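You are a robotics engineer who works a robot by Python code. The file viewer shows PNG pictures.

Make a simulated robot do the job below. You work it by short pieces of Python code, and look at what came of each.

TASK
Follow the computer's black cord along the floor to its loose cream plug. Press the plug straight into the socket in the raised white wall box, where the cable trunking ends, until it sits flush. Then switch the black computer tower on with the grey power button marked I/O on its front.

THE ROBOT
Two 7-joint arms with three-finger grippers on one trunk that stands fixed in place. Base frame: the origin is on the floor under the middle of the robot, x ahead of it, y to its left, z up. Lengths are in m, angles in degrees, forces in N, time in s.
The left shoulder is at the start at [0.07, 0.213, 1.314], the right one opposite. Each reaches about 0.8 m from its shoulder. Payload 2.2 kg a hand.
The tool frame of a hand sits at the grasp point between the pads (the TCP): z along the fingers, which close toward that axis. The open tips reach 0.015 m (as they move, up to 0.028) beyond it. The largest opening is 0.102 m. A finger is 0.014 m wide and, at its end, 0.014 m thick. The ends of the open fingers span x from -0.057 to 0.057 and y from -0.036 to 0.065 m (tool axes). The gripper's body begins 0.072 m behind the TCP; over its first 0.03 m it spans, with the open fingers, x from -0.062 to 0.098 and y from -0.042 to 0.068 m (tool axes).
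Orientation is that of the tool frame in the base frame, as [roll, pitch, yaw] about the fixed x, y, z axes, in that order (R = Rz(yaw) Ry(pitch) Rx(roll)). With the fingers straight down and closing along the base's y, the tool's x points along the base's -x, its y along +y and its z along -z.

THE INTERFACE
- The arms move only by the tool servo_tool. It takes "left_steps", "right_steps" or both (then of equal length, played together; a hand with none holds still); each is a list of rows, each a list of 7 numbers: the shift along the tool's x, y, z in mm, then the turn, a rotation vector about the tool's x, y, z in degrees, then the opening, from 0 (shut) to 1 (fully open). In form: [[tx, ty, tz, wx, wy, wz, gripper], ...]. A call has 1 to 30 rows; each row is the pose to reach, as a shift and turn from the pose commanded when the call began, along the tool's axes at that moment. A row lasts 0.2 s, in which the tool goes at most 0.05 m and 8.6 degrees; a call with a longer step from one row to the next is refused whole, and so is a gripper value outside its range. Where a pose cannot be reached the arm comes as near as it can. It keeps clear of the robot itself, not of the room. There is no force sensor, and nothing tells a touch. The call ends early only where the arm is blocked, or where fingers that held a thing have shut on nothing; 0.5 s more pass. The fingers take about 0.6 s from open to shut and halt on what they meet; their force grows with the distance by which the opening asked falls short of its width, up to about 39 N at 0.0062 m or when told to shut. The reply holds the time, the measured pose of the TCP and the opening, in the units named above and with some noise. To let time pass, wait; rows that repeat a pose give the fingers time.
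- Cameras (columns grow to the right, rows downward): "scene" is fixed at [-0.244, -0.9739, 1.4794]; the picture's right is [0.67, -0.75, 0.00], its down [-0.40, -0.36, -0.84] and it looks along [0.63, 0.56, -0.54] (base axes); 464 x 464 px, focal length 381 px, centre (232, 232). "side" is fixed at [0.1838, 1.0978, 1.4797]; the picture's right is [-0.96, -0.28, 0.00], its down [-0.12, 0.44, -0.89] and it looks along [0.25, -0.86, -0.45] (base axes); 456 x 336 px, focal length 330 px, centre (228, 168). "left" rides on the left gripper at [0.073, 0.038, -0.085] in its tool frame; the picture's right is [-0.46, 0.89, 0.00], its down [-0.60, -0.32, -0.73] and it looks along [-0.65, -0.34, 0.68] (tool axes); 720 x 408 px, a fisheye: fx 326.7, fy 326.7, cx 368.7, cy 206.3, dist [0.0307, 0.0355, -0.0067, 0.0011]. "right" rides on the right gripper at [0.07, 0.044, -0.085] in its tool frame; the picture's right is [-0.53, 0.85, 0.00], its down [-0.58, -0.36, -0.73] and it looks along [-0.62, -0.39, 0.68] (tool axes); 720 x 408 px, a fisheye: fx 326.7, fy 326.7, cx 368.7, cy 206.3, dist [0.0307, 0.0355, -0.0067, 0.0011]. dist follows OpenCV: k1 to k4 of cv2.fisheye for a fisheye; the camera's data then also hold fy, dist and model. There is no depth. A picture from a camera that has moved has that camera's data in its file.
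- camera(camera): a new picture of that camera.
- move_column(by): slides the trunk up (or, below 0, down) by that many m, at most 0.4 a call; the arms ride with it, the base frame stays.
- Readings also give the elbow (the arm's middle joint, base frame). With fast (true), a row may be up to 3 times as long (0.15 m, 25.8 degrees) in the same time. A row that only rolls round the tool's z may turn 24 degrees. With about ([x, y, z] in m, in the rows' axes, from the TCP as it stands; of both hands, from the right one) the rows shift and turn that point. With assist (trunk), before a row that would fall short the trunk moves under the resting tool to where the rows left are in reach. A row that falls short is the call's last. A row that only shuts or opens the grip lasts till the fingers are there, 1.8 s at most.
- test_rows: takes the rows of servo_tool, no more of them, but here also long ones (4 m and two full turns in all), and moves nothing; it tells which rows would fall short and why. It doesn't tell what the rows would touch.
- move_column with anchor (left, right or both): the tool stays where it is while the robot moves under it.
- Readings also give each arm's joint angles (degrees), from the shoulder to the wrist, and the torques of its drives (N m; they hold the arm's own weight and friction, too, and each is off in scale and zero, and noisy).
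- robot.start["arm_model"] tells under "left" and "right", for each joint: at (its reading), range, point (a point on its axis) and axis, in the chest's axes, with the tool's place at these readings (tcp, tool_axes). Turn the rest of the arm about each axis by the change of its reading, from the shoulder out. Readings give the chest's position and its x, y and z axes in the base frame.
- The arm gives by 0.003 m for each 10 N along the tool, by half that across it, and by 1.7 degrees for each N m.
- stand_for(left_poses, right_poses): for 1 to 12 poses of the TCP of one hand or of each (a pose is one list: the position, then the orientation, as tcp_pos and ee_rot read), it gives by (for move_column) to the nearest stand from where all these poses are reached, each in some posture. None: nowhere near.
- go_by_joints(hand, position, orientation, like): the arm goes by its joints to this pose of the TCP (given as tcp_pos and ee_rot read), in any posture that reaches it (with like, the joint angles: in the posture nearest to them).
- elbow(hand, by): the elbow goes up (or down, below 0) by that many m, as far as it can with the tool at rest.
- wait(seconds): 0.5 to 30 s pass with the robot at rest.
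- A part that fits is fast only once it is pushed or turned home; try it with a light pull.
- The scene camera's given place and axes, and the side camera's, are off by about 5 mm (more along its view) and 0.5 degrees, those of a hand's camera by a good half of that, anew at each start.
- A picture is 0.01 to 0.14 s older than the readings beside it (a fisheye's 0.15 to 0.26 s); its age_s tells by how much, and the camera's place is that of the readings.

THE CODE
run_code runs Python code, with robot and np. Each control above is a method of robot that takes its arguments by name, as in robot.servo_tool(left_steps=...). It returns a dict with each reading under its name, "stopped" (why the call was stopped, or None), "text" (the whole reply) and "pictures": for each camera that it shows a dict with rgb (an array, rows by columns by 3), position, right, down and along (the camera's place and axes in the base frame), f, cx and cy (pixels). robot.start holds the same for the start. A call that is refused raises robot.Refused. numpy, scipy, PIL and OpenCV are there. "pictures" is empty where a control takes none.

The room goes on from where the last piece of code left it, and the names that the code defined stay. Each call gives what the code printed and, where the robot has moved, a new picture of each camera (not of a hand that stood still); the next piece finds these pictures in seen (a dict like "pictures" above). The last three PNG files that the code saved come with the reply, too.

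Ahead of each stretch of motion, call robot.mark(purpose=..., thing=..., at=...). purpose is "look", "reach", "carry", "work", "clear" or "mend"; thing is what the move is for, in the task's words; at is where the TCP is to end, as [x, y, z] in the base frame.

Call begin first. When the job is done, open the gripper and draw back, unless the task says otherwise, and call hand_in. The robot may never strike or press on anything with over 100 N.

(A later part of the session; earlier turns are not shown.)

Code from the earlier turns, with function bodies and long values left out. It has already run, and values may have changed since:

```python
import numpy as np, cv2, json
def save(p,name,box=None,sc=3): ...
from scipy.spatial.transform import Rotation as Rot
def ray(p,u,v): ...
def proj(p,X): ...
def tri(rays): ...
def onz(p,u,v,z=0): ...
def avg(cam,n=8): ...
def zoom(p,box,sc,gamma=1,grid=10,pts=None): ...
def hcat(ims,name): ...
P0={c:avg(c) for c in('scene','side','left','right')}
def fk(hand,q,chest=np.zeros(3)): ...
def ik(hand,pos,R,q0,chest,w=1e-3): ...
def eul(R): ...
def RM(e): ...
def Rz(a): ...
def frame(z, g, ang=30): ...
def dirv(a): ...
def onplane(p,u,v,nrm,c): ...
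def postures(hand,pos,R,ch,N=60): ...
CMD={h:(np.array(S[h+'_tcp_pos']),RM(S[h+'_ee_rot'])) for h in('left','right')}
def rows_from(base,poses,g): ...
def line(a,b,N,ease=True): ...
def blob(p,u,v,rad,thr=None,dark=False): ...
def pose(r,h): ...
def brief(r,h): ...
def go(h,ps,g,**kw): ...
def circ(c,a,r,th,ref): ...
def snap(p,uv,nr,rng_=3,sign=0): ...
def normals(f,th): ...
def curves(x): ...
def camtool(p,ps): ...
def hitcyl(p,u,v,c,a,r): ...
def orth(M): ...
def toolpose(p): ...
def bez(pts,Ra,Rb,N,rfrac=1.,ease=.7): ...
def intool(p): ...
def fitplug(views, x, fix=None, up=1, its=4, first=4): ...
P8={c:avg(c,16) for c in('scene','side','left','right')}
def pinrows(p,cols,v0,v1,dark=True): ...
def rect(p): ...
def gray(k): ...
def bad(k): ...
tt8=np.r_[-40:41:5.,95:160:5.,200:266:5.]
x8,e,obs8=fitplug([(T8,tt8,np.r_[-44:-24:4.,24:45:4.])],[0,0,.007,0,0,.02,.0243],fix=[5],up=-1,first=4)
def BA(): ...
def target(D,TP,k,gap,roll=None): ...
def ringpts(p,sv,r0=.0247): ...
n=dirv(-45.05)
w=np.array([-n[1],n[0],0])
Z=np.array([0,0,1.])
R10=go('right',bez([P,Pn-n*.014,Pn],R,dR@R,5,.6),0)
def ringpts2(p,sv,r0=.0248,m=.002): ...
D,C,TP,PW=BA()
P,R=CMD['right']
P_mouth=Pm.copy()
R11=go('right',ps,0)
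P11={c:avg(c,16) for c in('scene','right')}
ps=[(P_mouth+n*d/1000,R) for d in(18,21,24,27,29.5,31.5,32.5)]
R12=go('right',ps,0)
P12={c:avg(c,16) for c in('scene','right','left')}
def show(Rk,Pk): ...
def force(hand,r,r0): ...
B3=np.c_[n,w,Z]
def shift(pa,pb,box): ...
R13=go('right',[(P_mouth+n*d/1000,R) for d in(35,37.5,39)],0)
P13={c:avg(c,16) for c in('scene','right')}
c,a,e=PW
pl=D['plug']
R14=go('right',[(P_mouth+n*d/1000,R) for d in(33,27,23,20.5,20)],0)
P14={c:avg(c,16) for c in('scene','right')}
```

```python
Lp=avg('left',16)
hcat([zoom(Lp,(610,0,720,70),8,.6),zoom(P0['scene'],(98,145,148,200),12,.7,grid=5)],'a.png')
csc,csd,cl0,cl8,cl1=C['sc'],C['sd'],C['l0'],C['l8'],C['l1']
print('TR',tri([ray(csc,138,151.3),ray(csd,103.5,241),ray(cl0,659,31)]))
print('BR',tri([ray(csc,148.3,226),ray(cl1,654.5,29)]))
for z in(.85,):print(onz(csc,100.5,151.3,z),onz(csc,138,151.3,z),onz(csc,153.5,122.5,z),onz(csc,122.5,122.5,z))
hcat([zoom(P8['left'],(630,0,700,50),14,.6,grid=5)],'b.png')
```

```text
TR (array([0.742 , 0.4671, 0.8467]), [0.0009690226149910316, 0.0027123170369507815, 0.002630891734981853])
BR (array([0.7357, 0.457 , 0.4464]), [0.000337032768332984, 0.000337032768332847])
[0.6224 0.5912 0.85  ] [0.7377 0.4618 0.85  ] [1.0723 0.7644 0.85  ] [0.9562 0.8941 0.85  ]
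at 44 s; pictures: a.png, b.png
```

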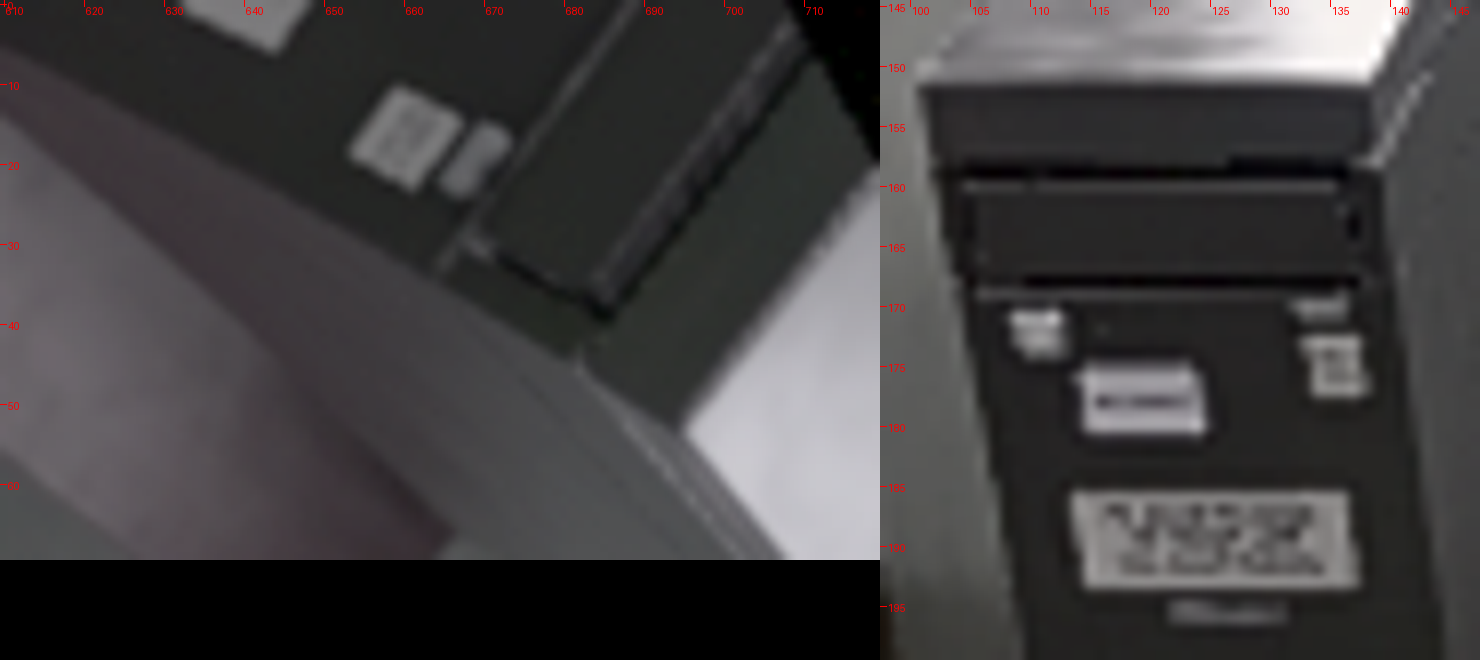

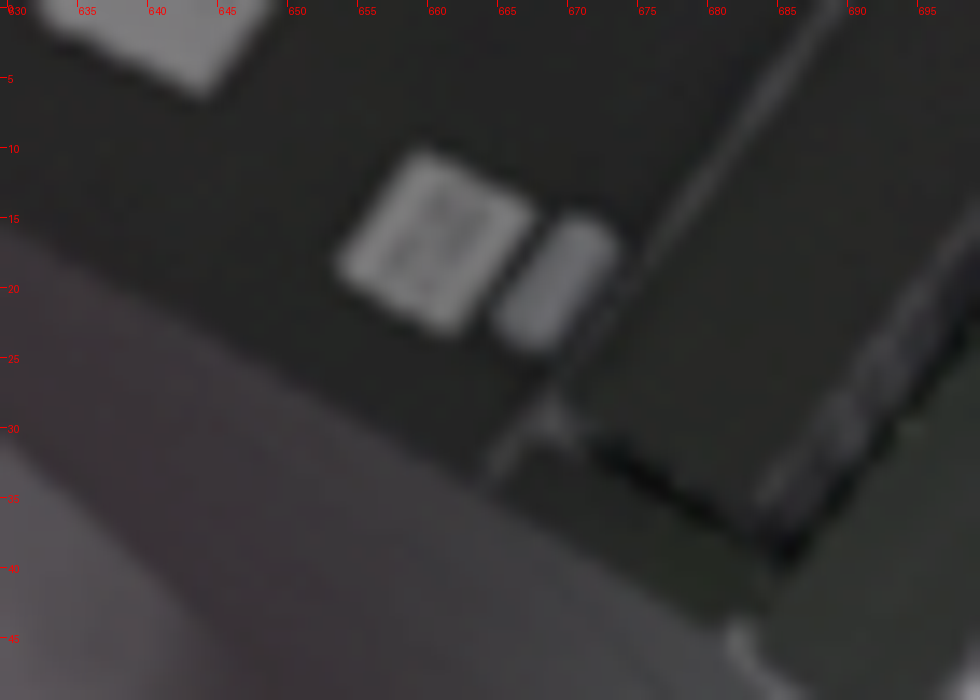

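```python
m=dirv(42);mw=np.array([-m[1],m[0],0]);dF=m@np.array([.738,.461,0])
btn=onplane(csc,110.8,172.6,m,dF-.004);print(btn,dF)
R=CMD['right'][1];Pq=P_mouth+n*.0225
ps=[(Pq,R),(Pq,R),(Pq-n*.002,R)]+line((Pq-n*.002,R),(Pq-n*.11,R),7)
gs=[.42,.55,.65]+list(np.linspace(.7,1,7))
t=robot.test_rows(right_steps=rows_from(CMD['right'],ps,gs))['text'];print(t);assert t.startswith('every')
robot.mark(purpose='clear',thing='cream plug seated in the socket',at=[float(v) for v in ps[-1][0]])
R15=go('right',ps,gs)
P15={c:avg(c,12) for c in('scene','right','left','side')}
hcat([zoom(P15['right'],(290,0,450,130),5,.8,grid=10),zoom(P15['scene'],(290,215,350,275),11,1,grid=5)],'a.png')
CMD['left']=pose(R15,'left');print(CMD['left'][0],R15['left_joint angles'])
tl=np.radians(25);zt=m*np.cos(tl)-Z*np.sin(tl)
Rb=frame(zt,Z,90);tipL=np.array([0,.008,.025])
Pb=btn-Rb@tipL;Ppre=Pb-m*.08
up=Z*.15
ps=line(CMD['left'],(Ppre+up,Rb),20)+line((Ppre+up,Rb),(Pb+m*.015+up,Rb),4)
print(robot.test_rows(left_steps=rows_from(CMD['left'],ps,0))['text'])
q=np.array(R15['left_joint angles']);ch=np.array([0,0,1.065])
for i,(P_,R_) in enumerate(ps):
    q,e=ik('left',P_-up,R_,q,ch)
    if i%4==3: print('  ',P_-up,q.round(),round(e,4),fk('left',q,ch)[2][3])
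```

```text
[0.6395 0.5644 0.7458] 0.8569100907337506
every row is in reach
stopped: None t 46.5
  right_tcp_pos [0.3026, -0.5639, 1.0166]
  right_ee_rot [-90.2, 58.3, -134.9]
  right_width 0.0999
  right_joint angles [1.8, 105.8, -73.1, 131.4, -38.5, -97.6, 119.0]
  right_joint torques [2.63, 12.5, 2.6, 0.78, -0.79, -1.5, 0.08]
  right_elbow [0.0777, -0.5113, 1.2714]
  right joints allow a turn about the tool's z of [50.0, -330.0]
  chest position [0.0003, -0.0003, 1.2139]
  err mm [-0.6923 -0.5109 -0.267 ] deg [-0.2157  0.2083  0.0754]
[ 0.4763 -0.0215  1.2052] [105.8, 3.7, -71.9, 68.4, 98.5, -113.2, 69.1]
every row is in reach
   [0.4891 0.0568 1.0087] [ 102.   15.  -77.   84.   92. -114.   62.] 0.0 [0.3605 0.2655 1.1334]
   [0.508  0.1721 0.9401] [  98.   32.  -87.  101.   77. -110.   49.] 0.0 [0.3394 0.3465 1.1038]
   [0.529  0.2998 0.8642] [  93.   48. -102.  111.   51.  -99.   35.] 0.0 [0.2917 0.4198 1.0721]
   [0.5479 0.4152 0.7956] [  87.   59. -115.  107.   23.  -80.   29.] 0.0 [0.245  0.4597 1.0427]
   [0.5607 0.4935 0.7491] [  79.   62. -121.   93.    4.  -66.   34.] 0.0 [0.2296 0.4669 1.0202]
   [0.6313 0.557  0.7491] [  78.   53. -120.   65.   10.  -46.   30.] 0.0 [0.2648 0.4384 1.0086]
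at 47 s; pictures: scene, right, side, a.png
```

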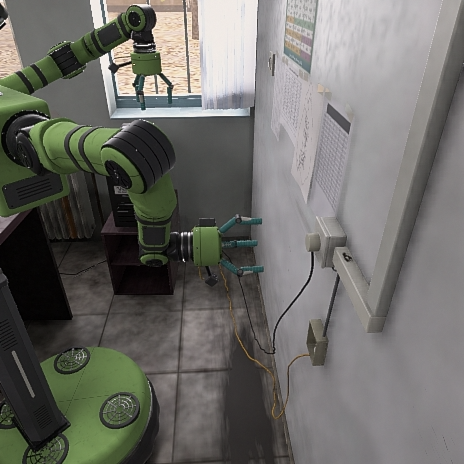

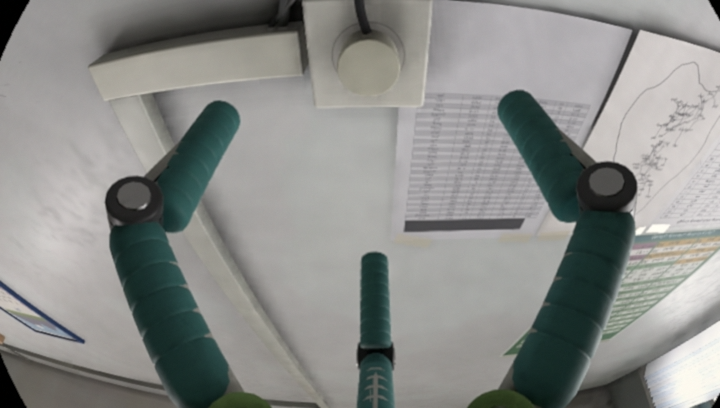

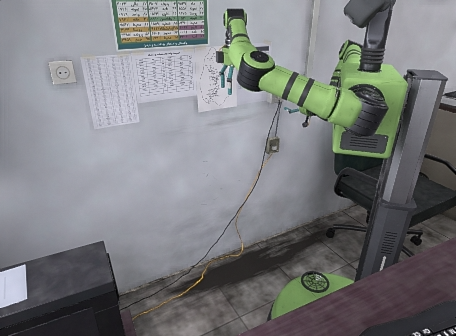

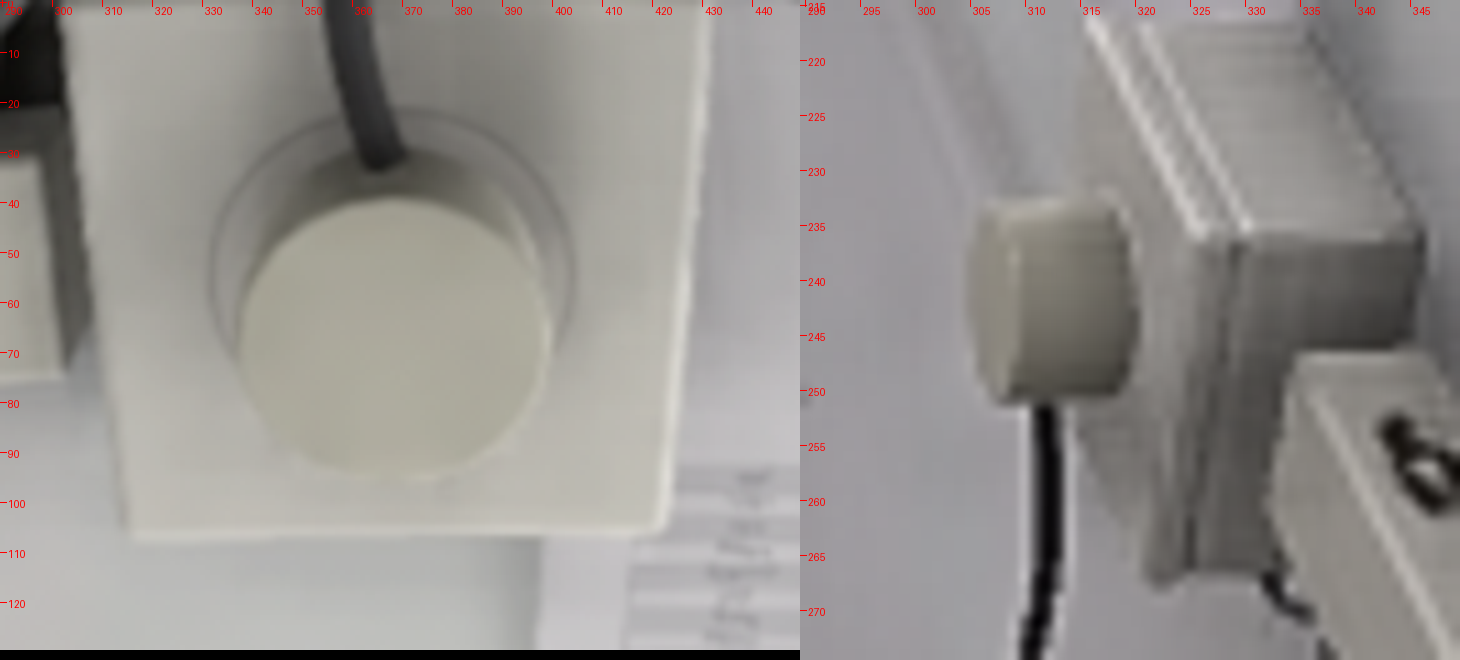

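```python
Ppre=Pb-m*.065
robot.mark(purpose='reach',thing='grey I/O power button on the computer tower',at=[float(v) for v in Ppre])
R16=robot.move_column(by=-.15);brief(R16,'left')
P16={c:avg(c,8) for c in('left',)}
CMD['left']=pose(R16,'left')
ps=line(CMD['left'],(Ppre,Rb),19);gs=np.clip(np.linspace(1,-.35,20)[1:],0,1)
t=robot.test_rows(left_steps=rows_from(CMD['left'],ps,gs))['text'];print(t);assert t.startswith('every')
R17=go('left',ps,gs)
P17={c:avg(c,16) for c in('scene','left','side')}
hcat([zoom(P17['left'],(200,0,560,230),4,.7,grid=20)],'a.png')
hcat([zoom(P17['scene'],(70,120,170,220),8,.7,grid=10)],'b.png')
```

```text
stopped: None t 48.9
  left_tcp_pos [0.4762, -0.0207, 1.0571]
  left_ee_rot [-180.0, 0.1, -179.9]
  left_width 0.1002
  left_joint angles [106.0, 3.7, -72.0, 68.4, 98.7, -113.1, 69.1]
  left_joint torques [14.5, 1.59, 5.68, -0.21, -0.05, 0.0, 0.17]
  left_elbow [0.3579, 0.2049, 1.157]
  chest position [0.0009, 0.0002, 1.0644]
every row is in reach
stopped: None t 53.2
  left_tcp_pos [0.5717, 0.5026, 0.7483]
  left_ee_rot [115.0, -0.3, 131.9]
  left_width 0.0
  left_joint angles [81.5, 60.0, -123.7, 89.8, 5.3, -63.1, 34.9]
  left_joint torques [11.55, 2.5, 5.23, -0.81, -1.0, -0.76, 0.14]
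  left_elbow [0.2374, 0.4626, 1.0233]
  left joints allow a turn about the tool's z of [220.0, -290.0]
  chest position [0.001, -0.0, 1.0649]
  err mm [-0.1341 -0.9129 -0.7884] deg [ 0.2231  0.2005 -0.1   ]
at 53 s; pictures: scene, right, left, side, a.png, b.png
```

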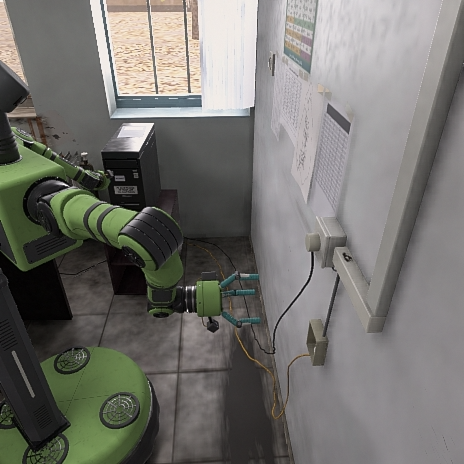

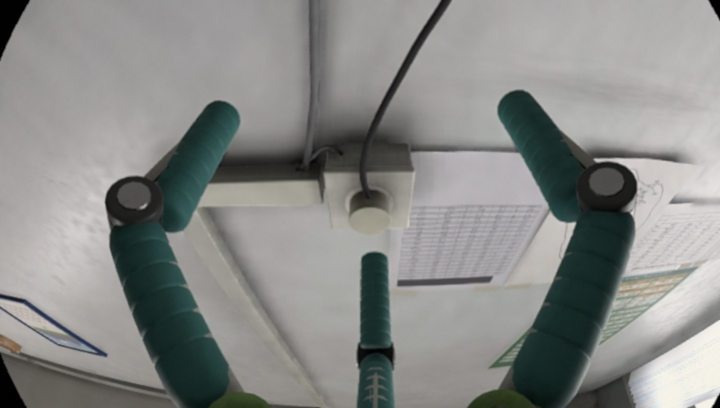

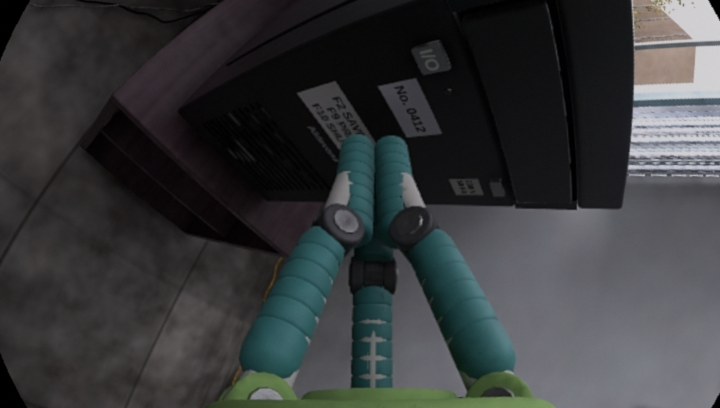

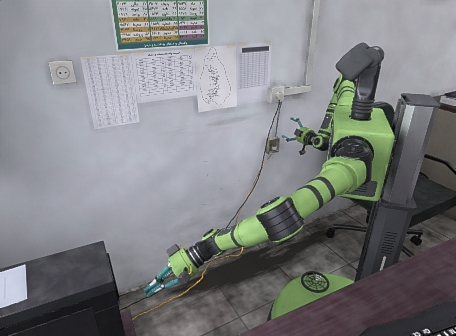

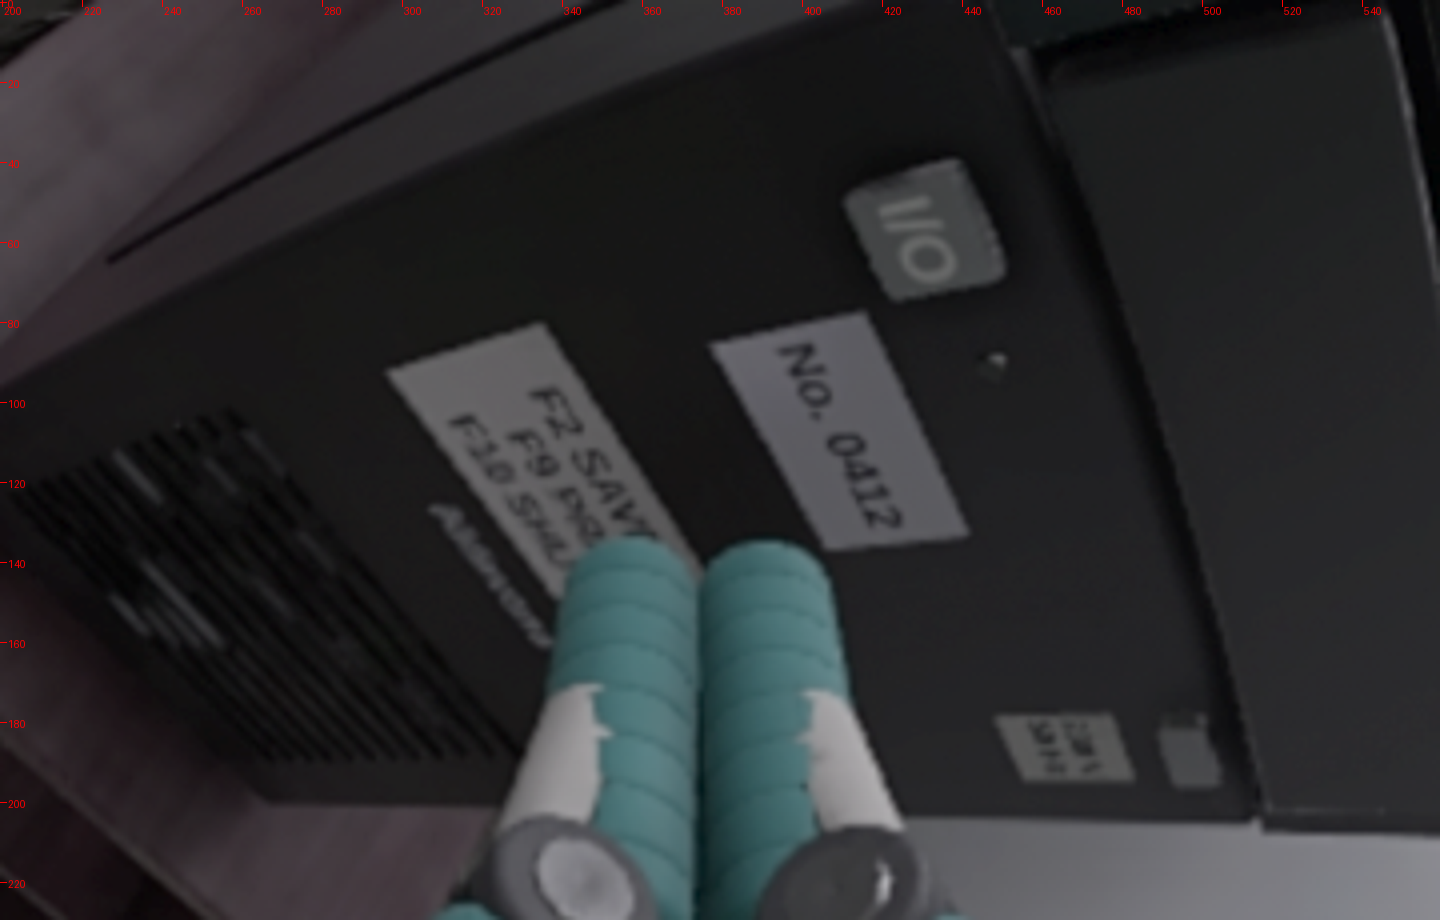

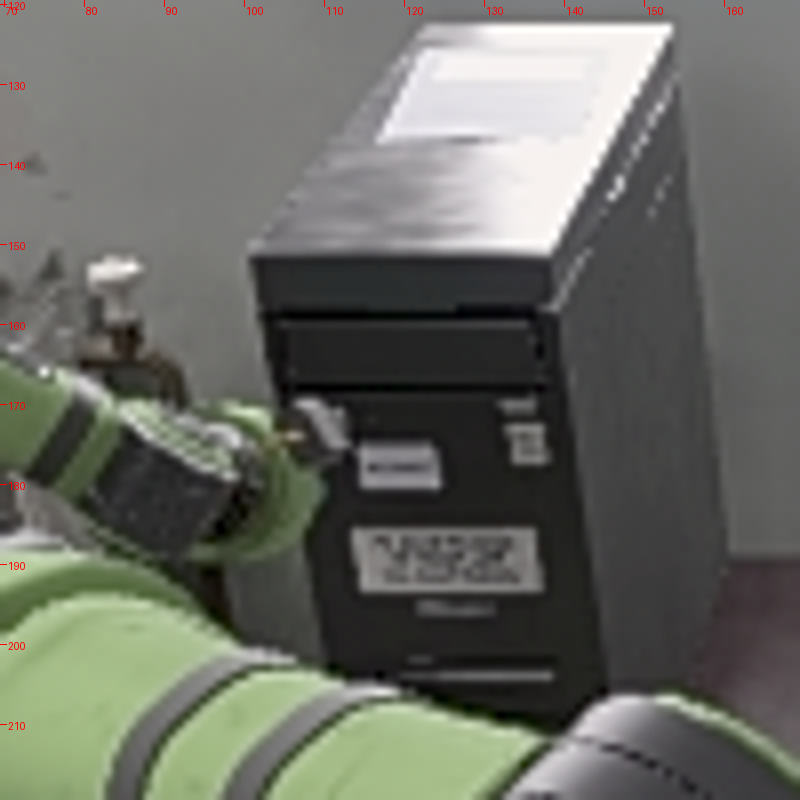

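```python
def calib(p,c):
    Rc=orth(np.c_[p['right'],p['down'],p['along']]);q=dict(p);q['position']=p['position']+Rc@D[c][:3];Rc=Rc@Rot.from_rotvec(D[c][3:]).as_matrix();q['right'],q['down'],q['along']=Rc.T;return q
l17=calib(P17['left'],'left');M3=np.c_[m,mw,Z]
for nm,rs in(('btn',[ray(l17,429.3,59.5),ray(csc,110.8,172.7)]),('label',[ray(l17,411,110),ray(csc,119.2,177.7)]),('stk',[ray(l17,465.5,186.5),ray(csc,135.5,175),ray(cl8,660.5,16.8)]),
   ('stk2',[ray(l17,465.5,186.5),ray(cl8,660.5,16.8)]),('big TL',[ray(l17,335,80),ray(csc,113.3,185.4)]),('big BL',[ray(l17,296,92),ray(csc,114.5,193.4)]),('BL',[ray(l17,179,110),ray(csc,114.8,226)])):
    X,e=tri(rs);print(nm,X,X@M3,np.round(e,4))
for d in(.850,.853,.856): print(d,onplane(l17,429.3,59.5,m,d)@M3)
for uv in[(410.5,50),(436.5,43),(448.5,69.5),(423,75)]:print(onplane(l17,*uv,m,.853)@M3)
PL,RL=pose(R17,'left');pts=[]
for a_ in(90,330):
    for z in np.arange(-.005,.0251,.005): pts.append(proj(l17,PL+RL@(dirv(a_)*.008+[0,0,z])))
    pts+=list(proj(l17,circ(PL+RL@(dirv(a_)*.008+[0,0,.021]),RL[:,2],.007,np.arange(0,360,20),Z)))
print('tip',(PL+RL@tipL)@M3)
hcat([zoom(l17,(330,25,470,190),6,.6,grid=10,pts=pts),zoom(P17['side'],(95,255,185,325),10,.7,grid=10,pts=[proj(csd,PL+RL@tipL),proj(csd,btn)])],'a.png')
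```

```text
btn [0.64   0.5656 0.7443] [ 0.8541 -0.0079  0.7443] [0.0004 0.0004]
label [0.6659 0.5425 0.716 ] [ 0.8579 -0.0424  0.716 ] [0.0009 0.0009]
stk [0.722  0.484  0.7291] [ 0.8605 -0.1234  0.7291] [0.0015 0.0014 0.0015]
stk2 [0.7236 0.4838 0.728 ] [ 0.8614 -0.1246  0.728 ] [0.0011 0.0011]
big TL [0.6418 0.5686 0.675 ] [ 0.8574 -0.0069  0.675 ] [0.0015 0.0015]
big BL [0.6418 0.5692 0.6328] [ 0.8578 -0.0064  0.6328] [0. 0.]
BL [0.625  0.5951 0.441 ] [0.8627 0.0241 0.441 ] [0.0004 0.0004]
0.85 [ 0.85   -0.006   0.7458]
0.853 [ 0.853  -0.0074  0.7444]
0.856 [ 0.856  -0.0089  0.7429]
[0.853  0.0008 0.7365]
[0.853  0.0011 0.7523]
[ 0.853  -0.0159  0.7526]
[ 0.853  -0.0162  0.7367]
tip [ 0.7872 -0.0091  0.745 ]
at 53 s; pictures: a.png
```

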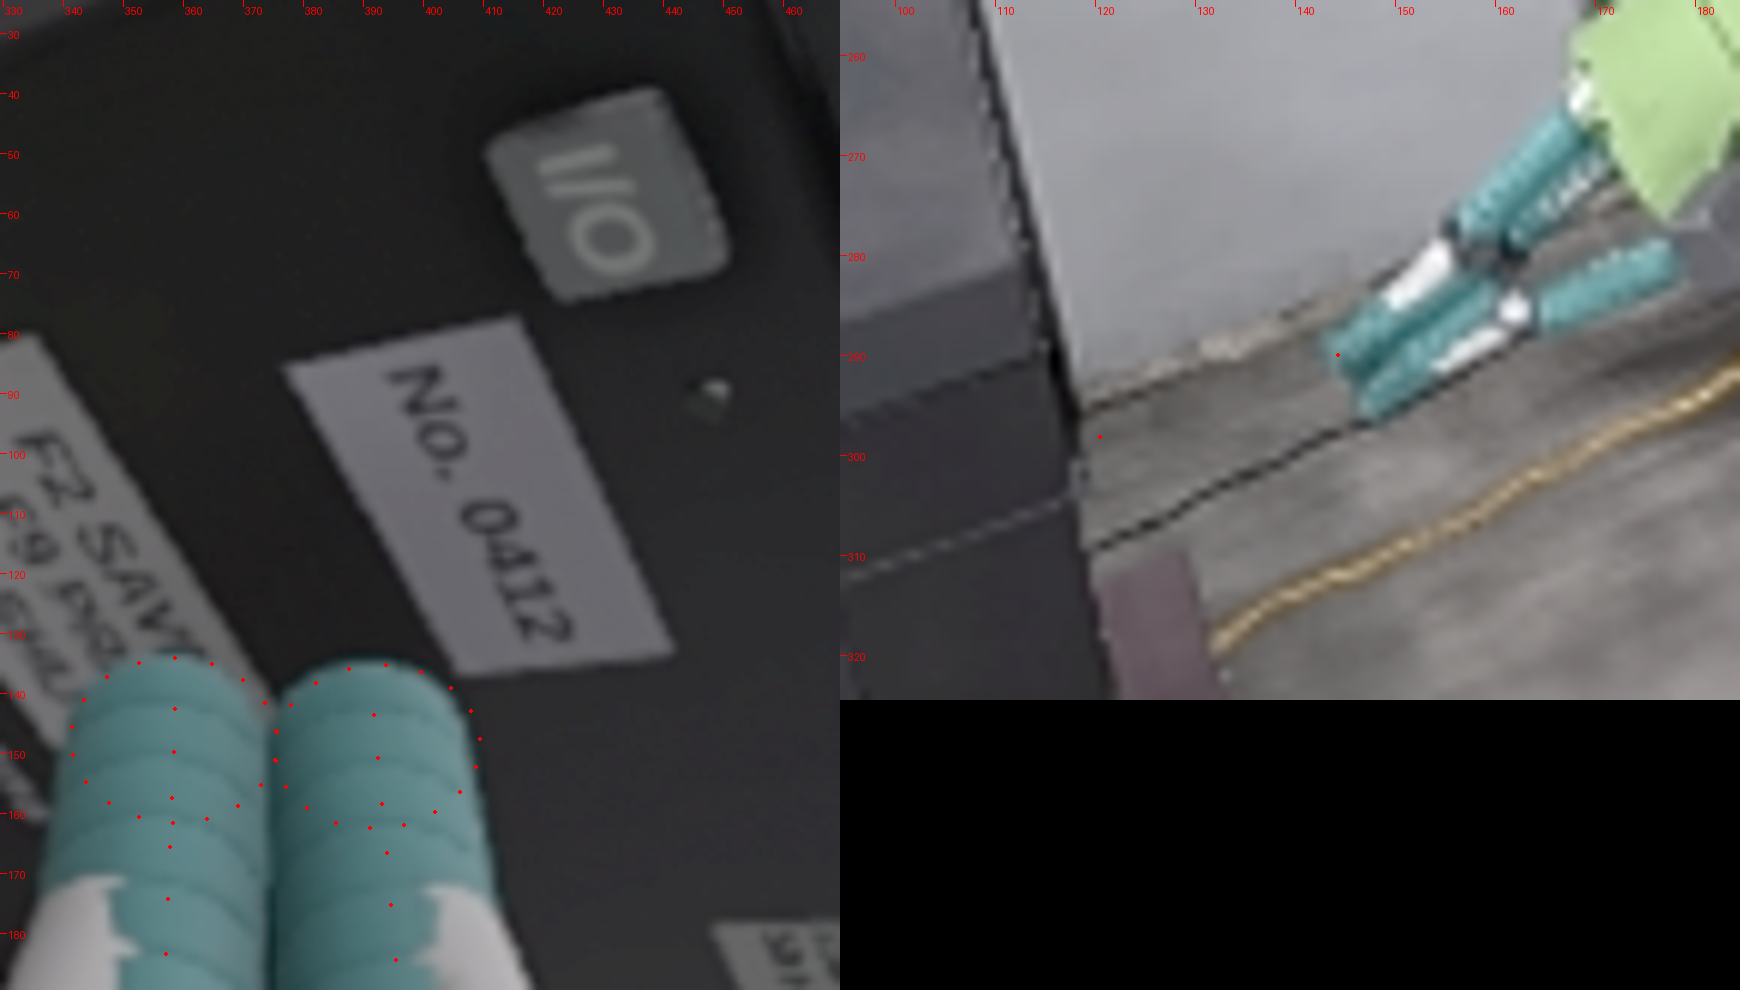

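```python
P,R=CMD['left'];Pa=P+mw*.0012-Z*.004
ps=[(P+(Pa-P)*f+m*d/1000,R) for d,f in((8,.2),(22,.5),(37,.8),(50,1),(59,1),(65,1),(70,1),(74,1))]
robot.mark(purpose='work',thing='press the grey I/O power button',at=[float(v) for v in ps[-1][0]])
R18=go('left',ps,0)
p18=robot.camera(camera='left')['pictures']['left']
print((np.array(R18['left_tcp_pos'])-PL)@M3*1000,force('left',R18,R17)@M3)
hcat([zoom(p18,(330,90,470,220),6,.6,grid=10)],'a.png')
```

```text
stopped: None t 55.2
  left_tcp_pos [0.6221, 0.549, 0.7422]
  left_ee_rot [115.2, -0.2, 132.0]
  left_width 0.0
  left_joint angles [78.2, 53.1, -121.4, 67.5, 9.2, -47.6, 32.4]
  left_joint torques [16.91, 3.04, 5.95, -4.24, -1.83, -1.05, 0.1]
  left_elbow [0.265, 0.4405, 1.0095]
  left joints allow a turn about the tool's z of [220.0, -360.0]
  chest position [-0.0018, -0.0, 1.0646]
  err mm [-3.9239 -4.9203 -2.8884] deg [0.0148 0.2825 0.0003]
[68.5022  0.7577 -6.1   ] [13.4711 -2.2691  1.6868]
at 55 s; pictures: scene, left, side, a.png
```

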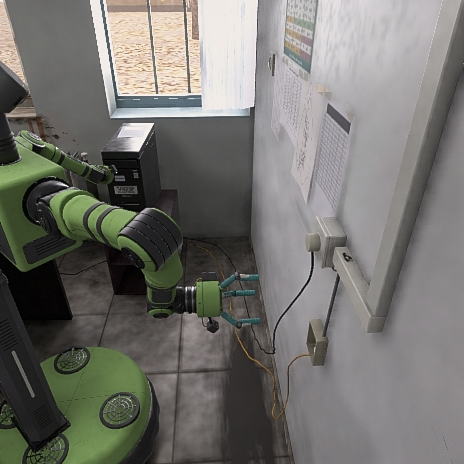

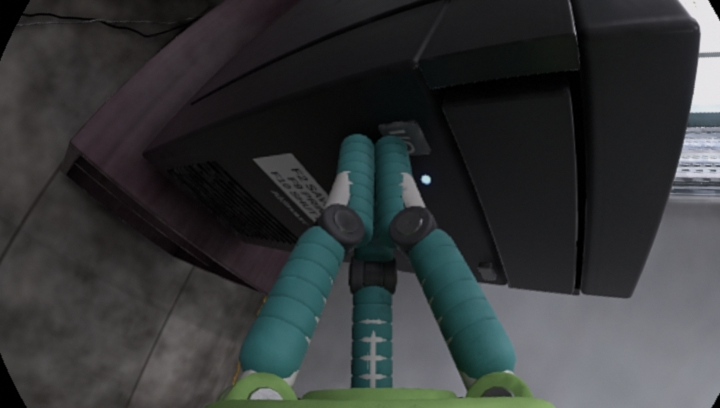

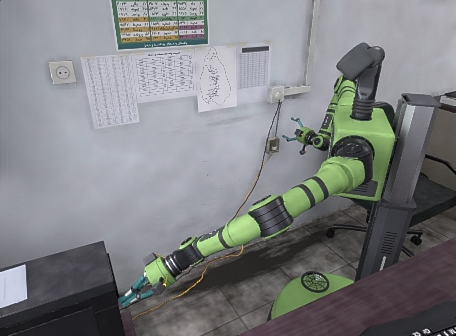

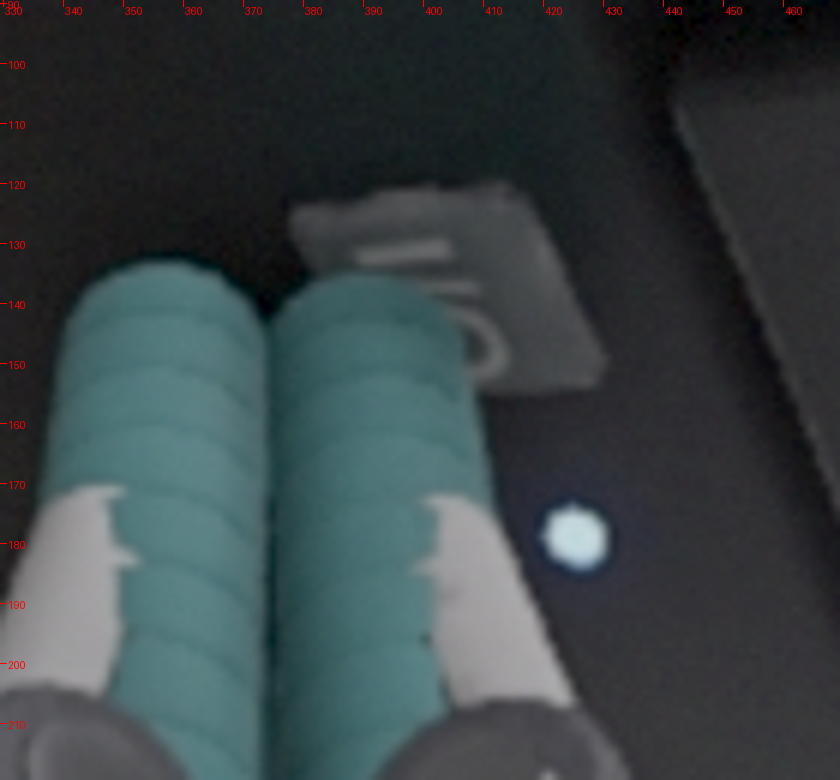

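```python
P,R=CMD['left']
ps=[(P-m*d/1000,R) for d in(10,25,45,68,90,108,120,125)]
robot.mark(purpose='clear',thing='power button of the computer tower',at=[float(v) for v in ps[-1][0]])
R19=go('left',ps,[0,0,0,.25,.5,.75,1,1])
P19={c:avg(c,10) for c in('scene','left','right')}
hcat([zoom(P19['left'],(350,0,520,120),5,.7,grid=20),zoom(P19['right'],(310,135,430,250),5,.8,grid=20)],'a.png')
hcat([zoom(P15['scene'],(290,215,350,275),10,1,grid=5),zoom(P19['scene'],(290,215,350,275),10,1,grid=5)],'b.png')
print('plug shift px',shift(P15['scene'],P19['scene'],(299,228,316,254)),'tower shift px',shift(P0['scene'],P19['scene'],(112,120,162,166)))
```

```text
stopped: None t 57.4
  left_tcp_pos [0.5327, 0.468, 0.7429]
  left_ee_rot [115.1, -0.2, 131.9]
  left_width 0.0993
  left_joint angles [79.6, 62.6, -123.4, 101.2, 2.3, -72.6, 36.8]
  left_joint torques [10.39, 1.59, 5.71, 0.8, -0.98, -1.02, 0.13]
  left_elbow [0.2257, 0.4685, 1.0182]
  left joints allow a turn about the tool's z of [220.0, -150.0]
  chest position [0.0005, -0.0005, 1.0615]
  err mm [-0.4308 -2.279  -2.1884] deg [ 0.0819  0.2081 -0.0998]
plug shift px [ 0.0128 -0.0108] tower shift px [ 0.0085 -0.0113]
at 57 s; pictures: scene, left, side, a.png, b.png
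```

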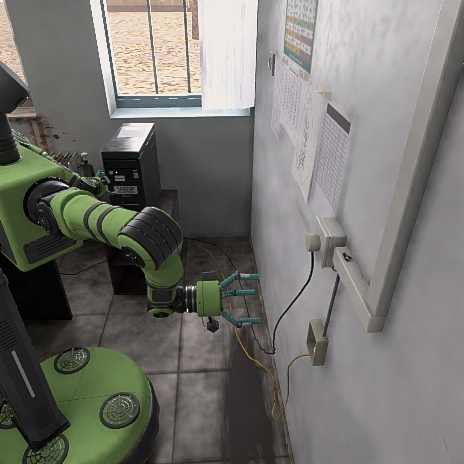

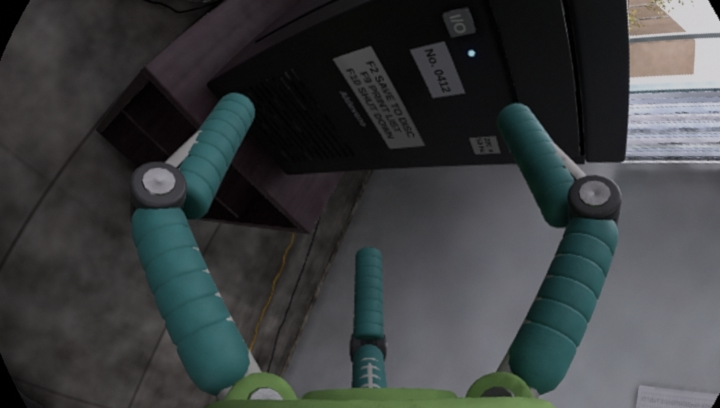

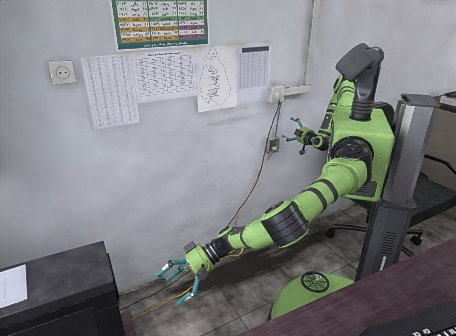

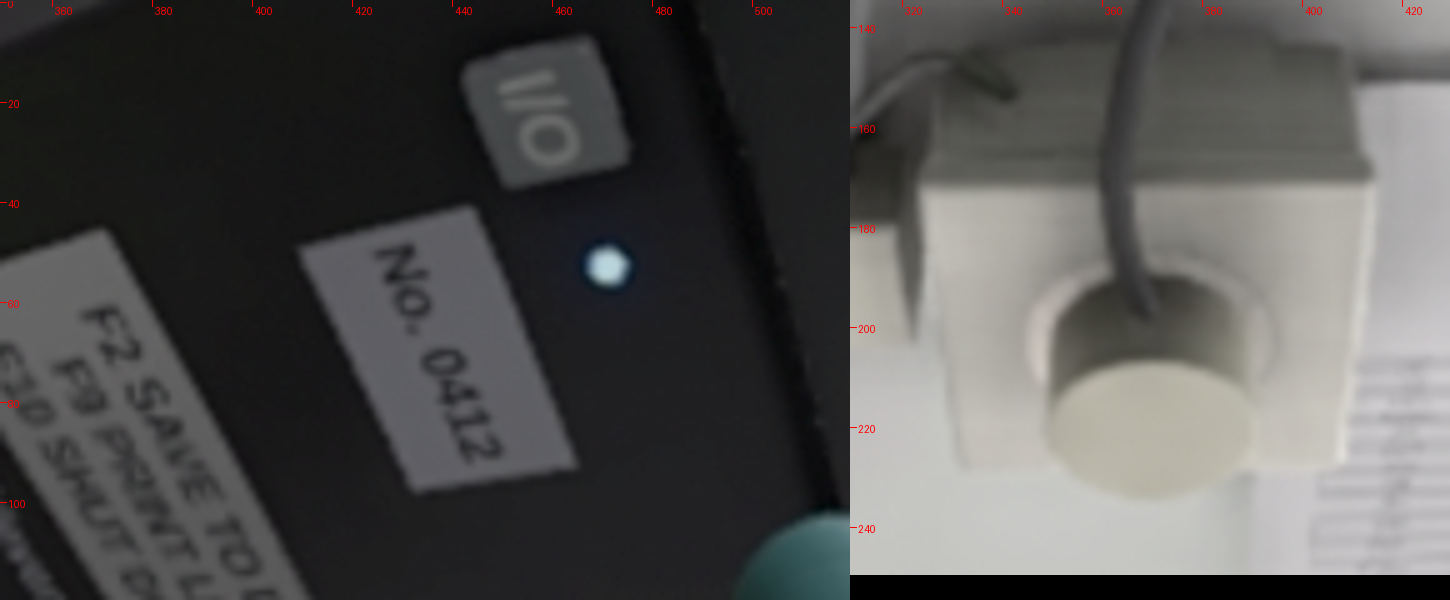

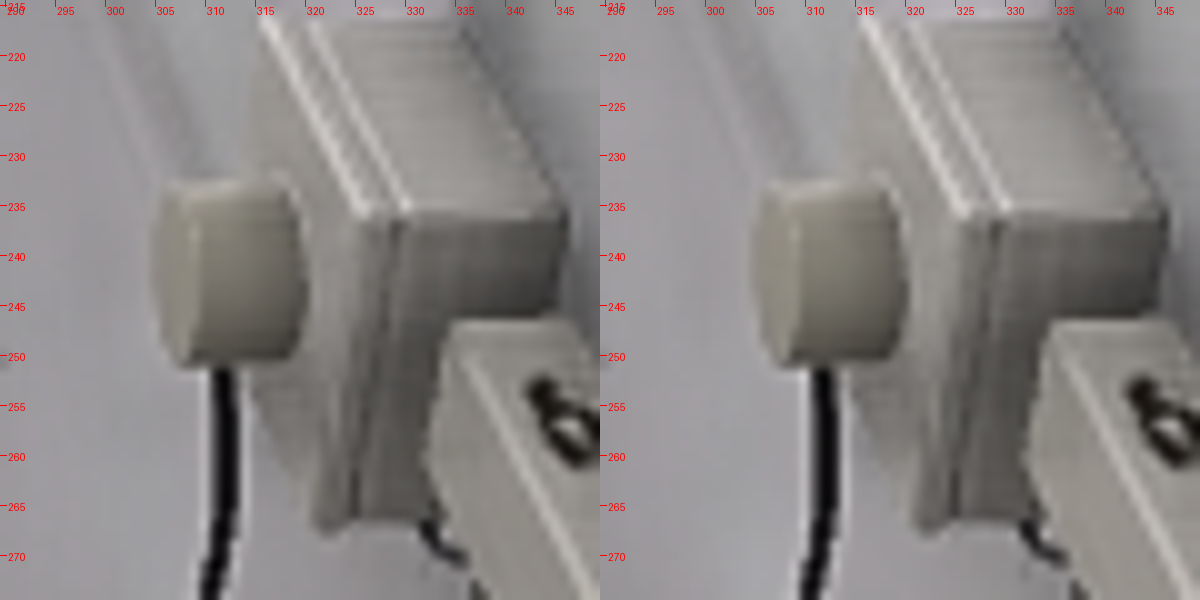

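Request:
hand_in()

```text
Handed in.
```

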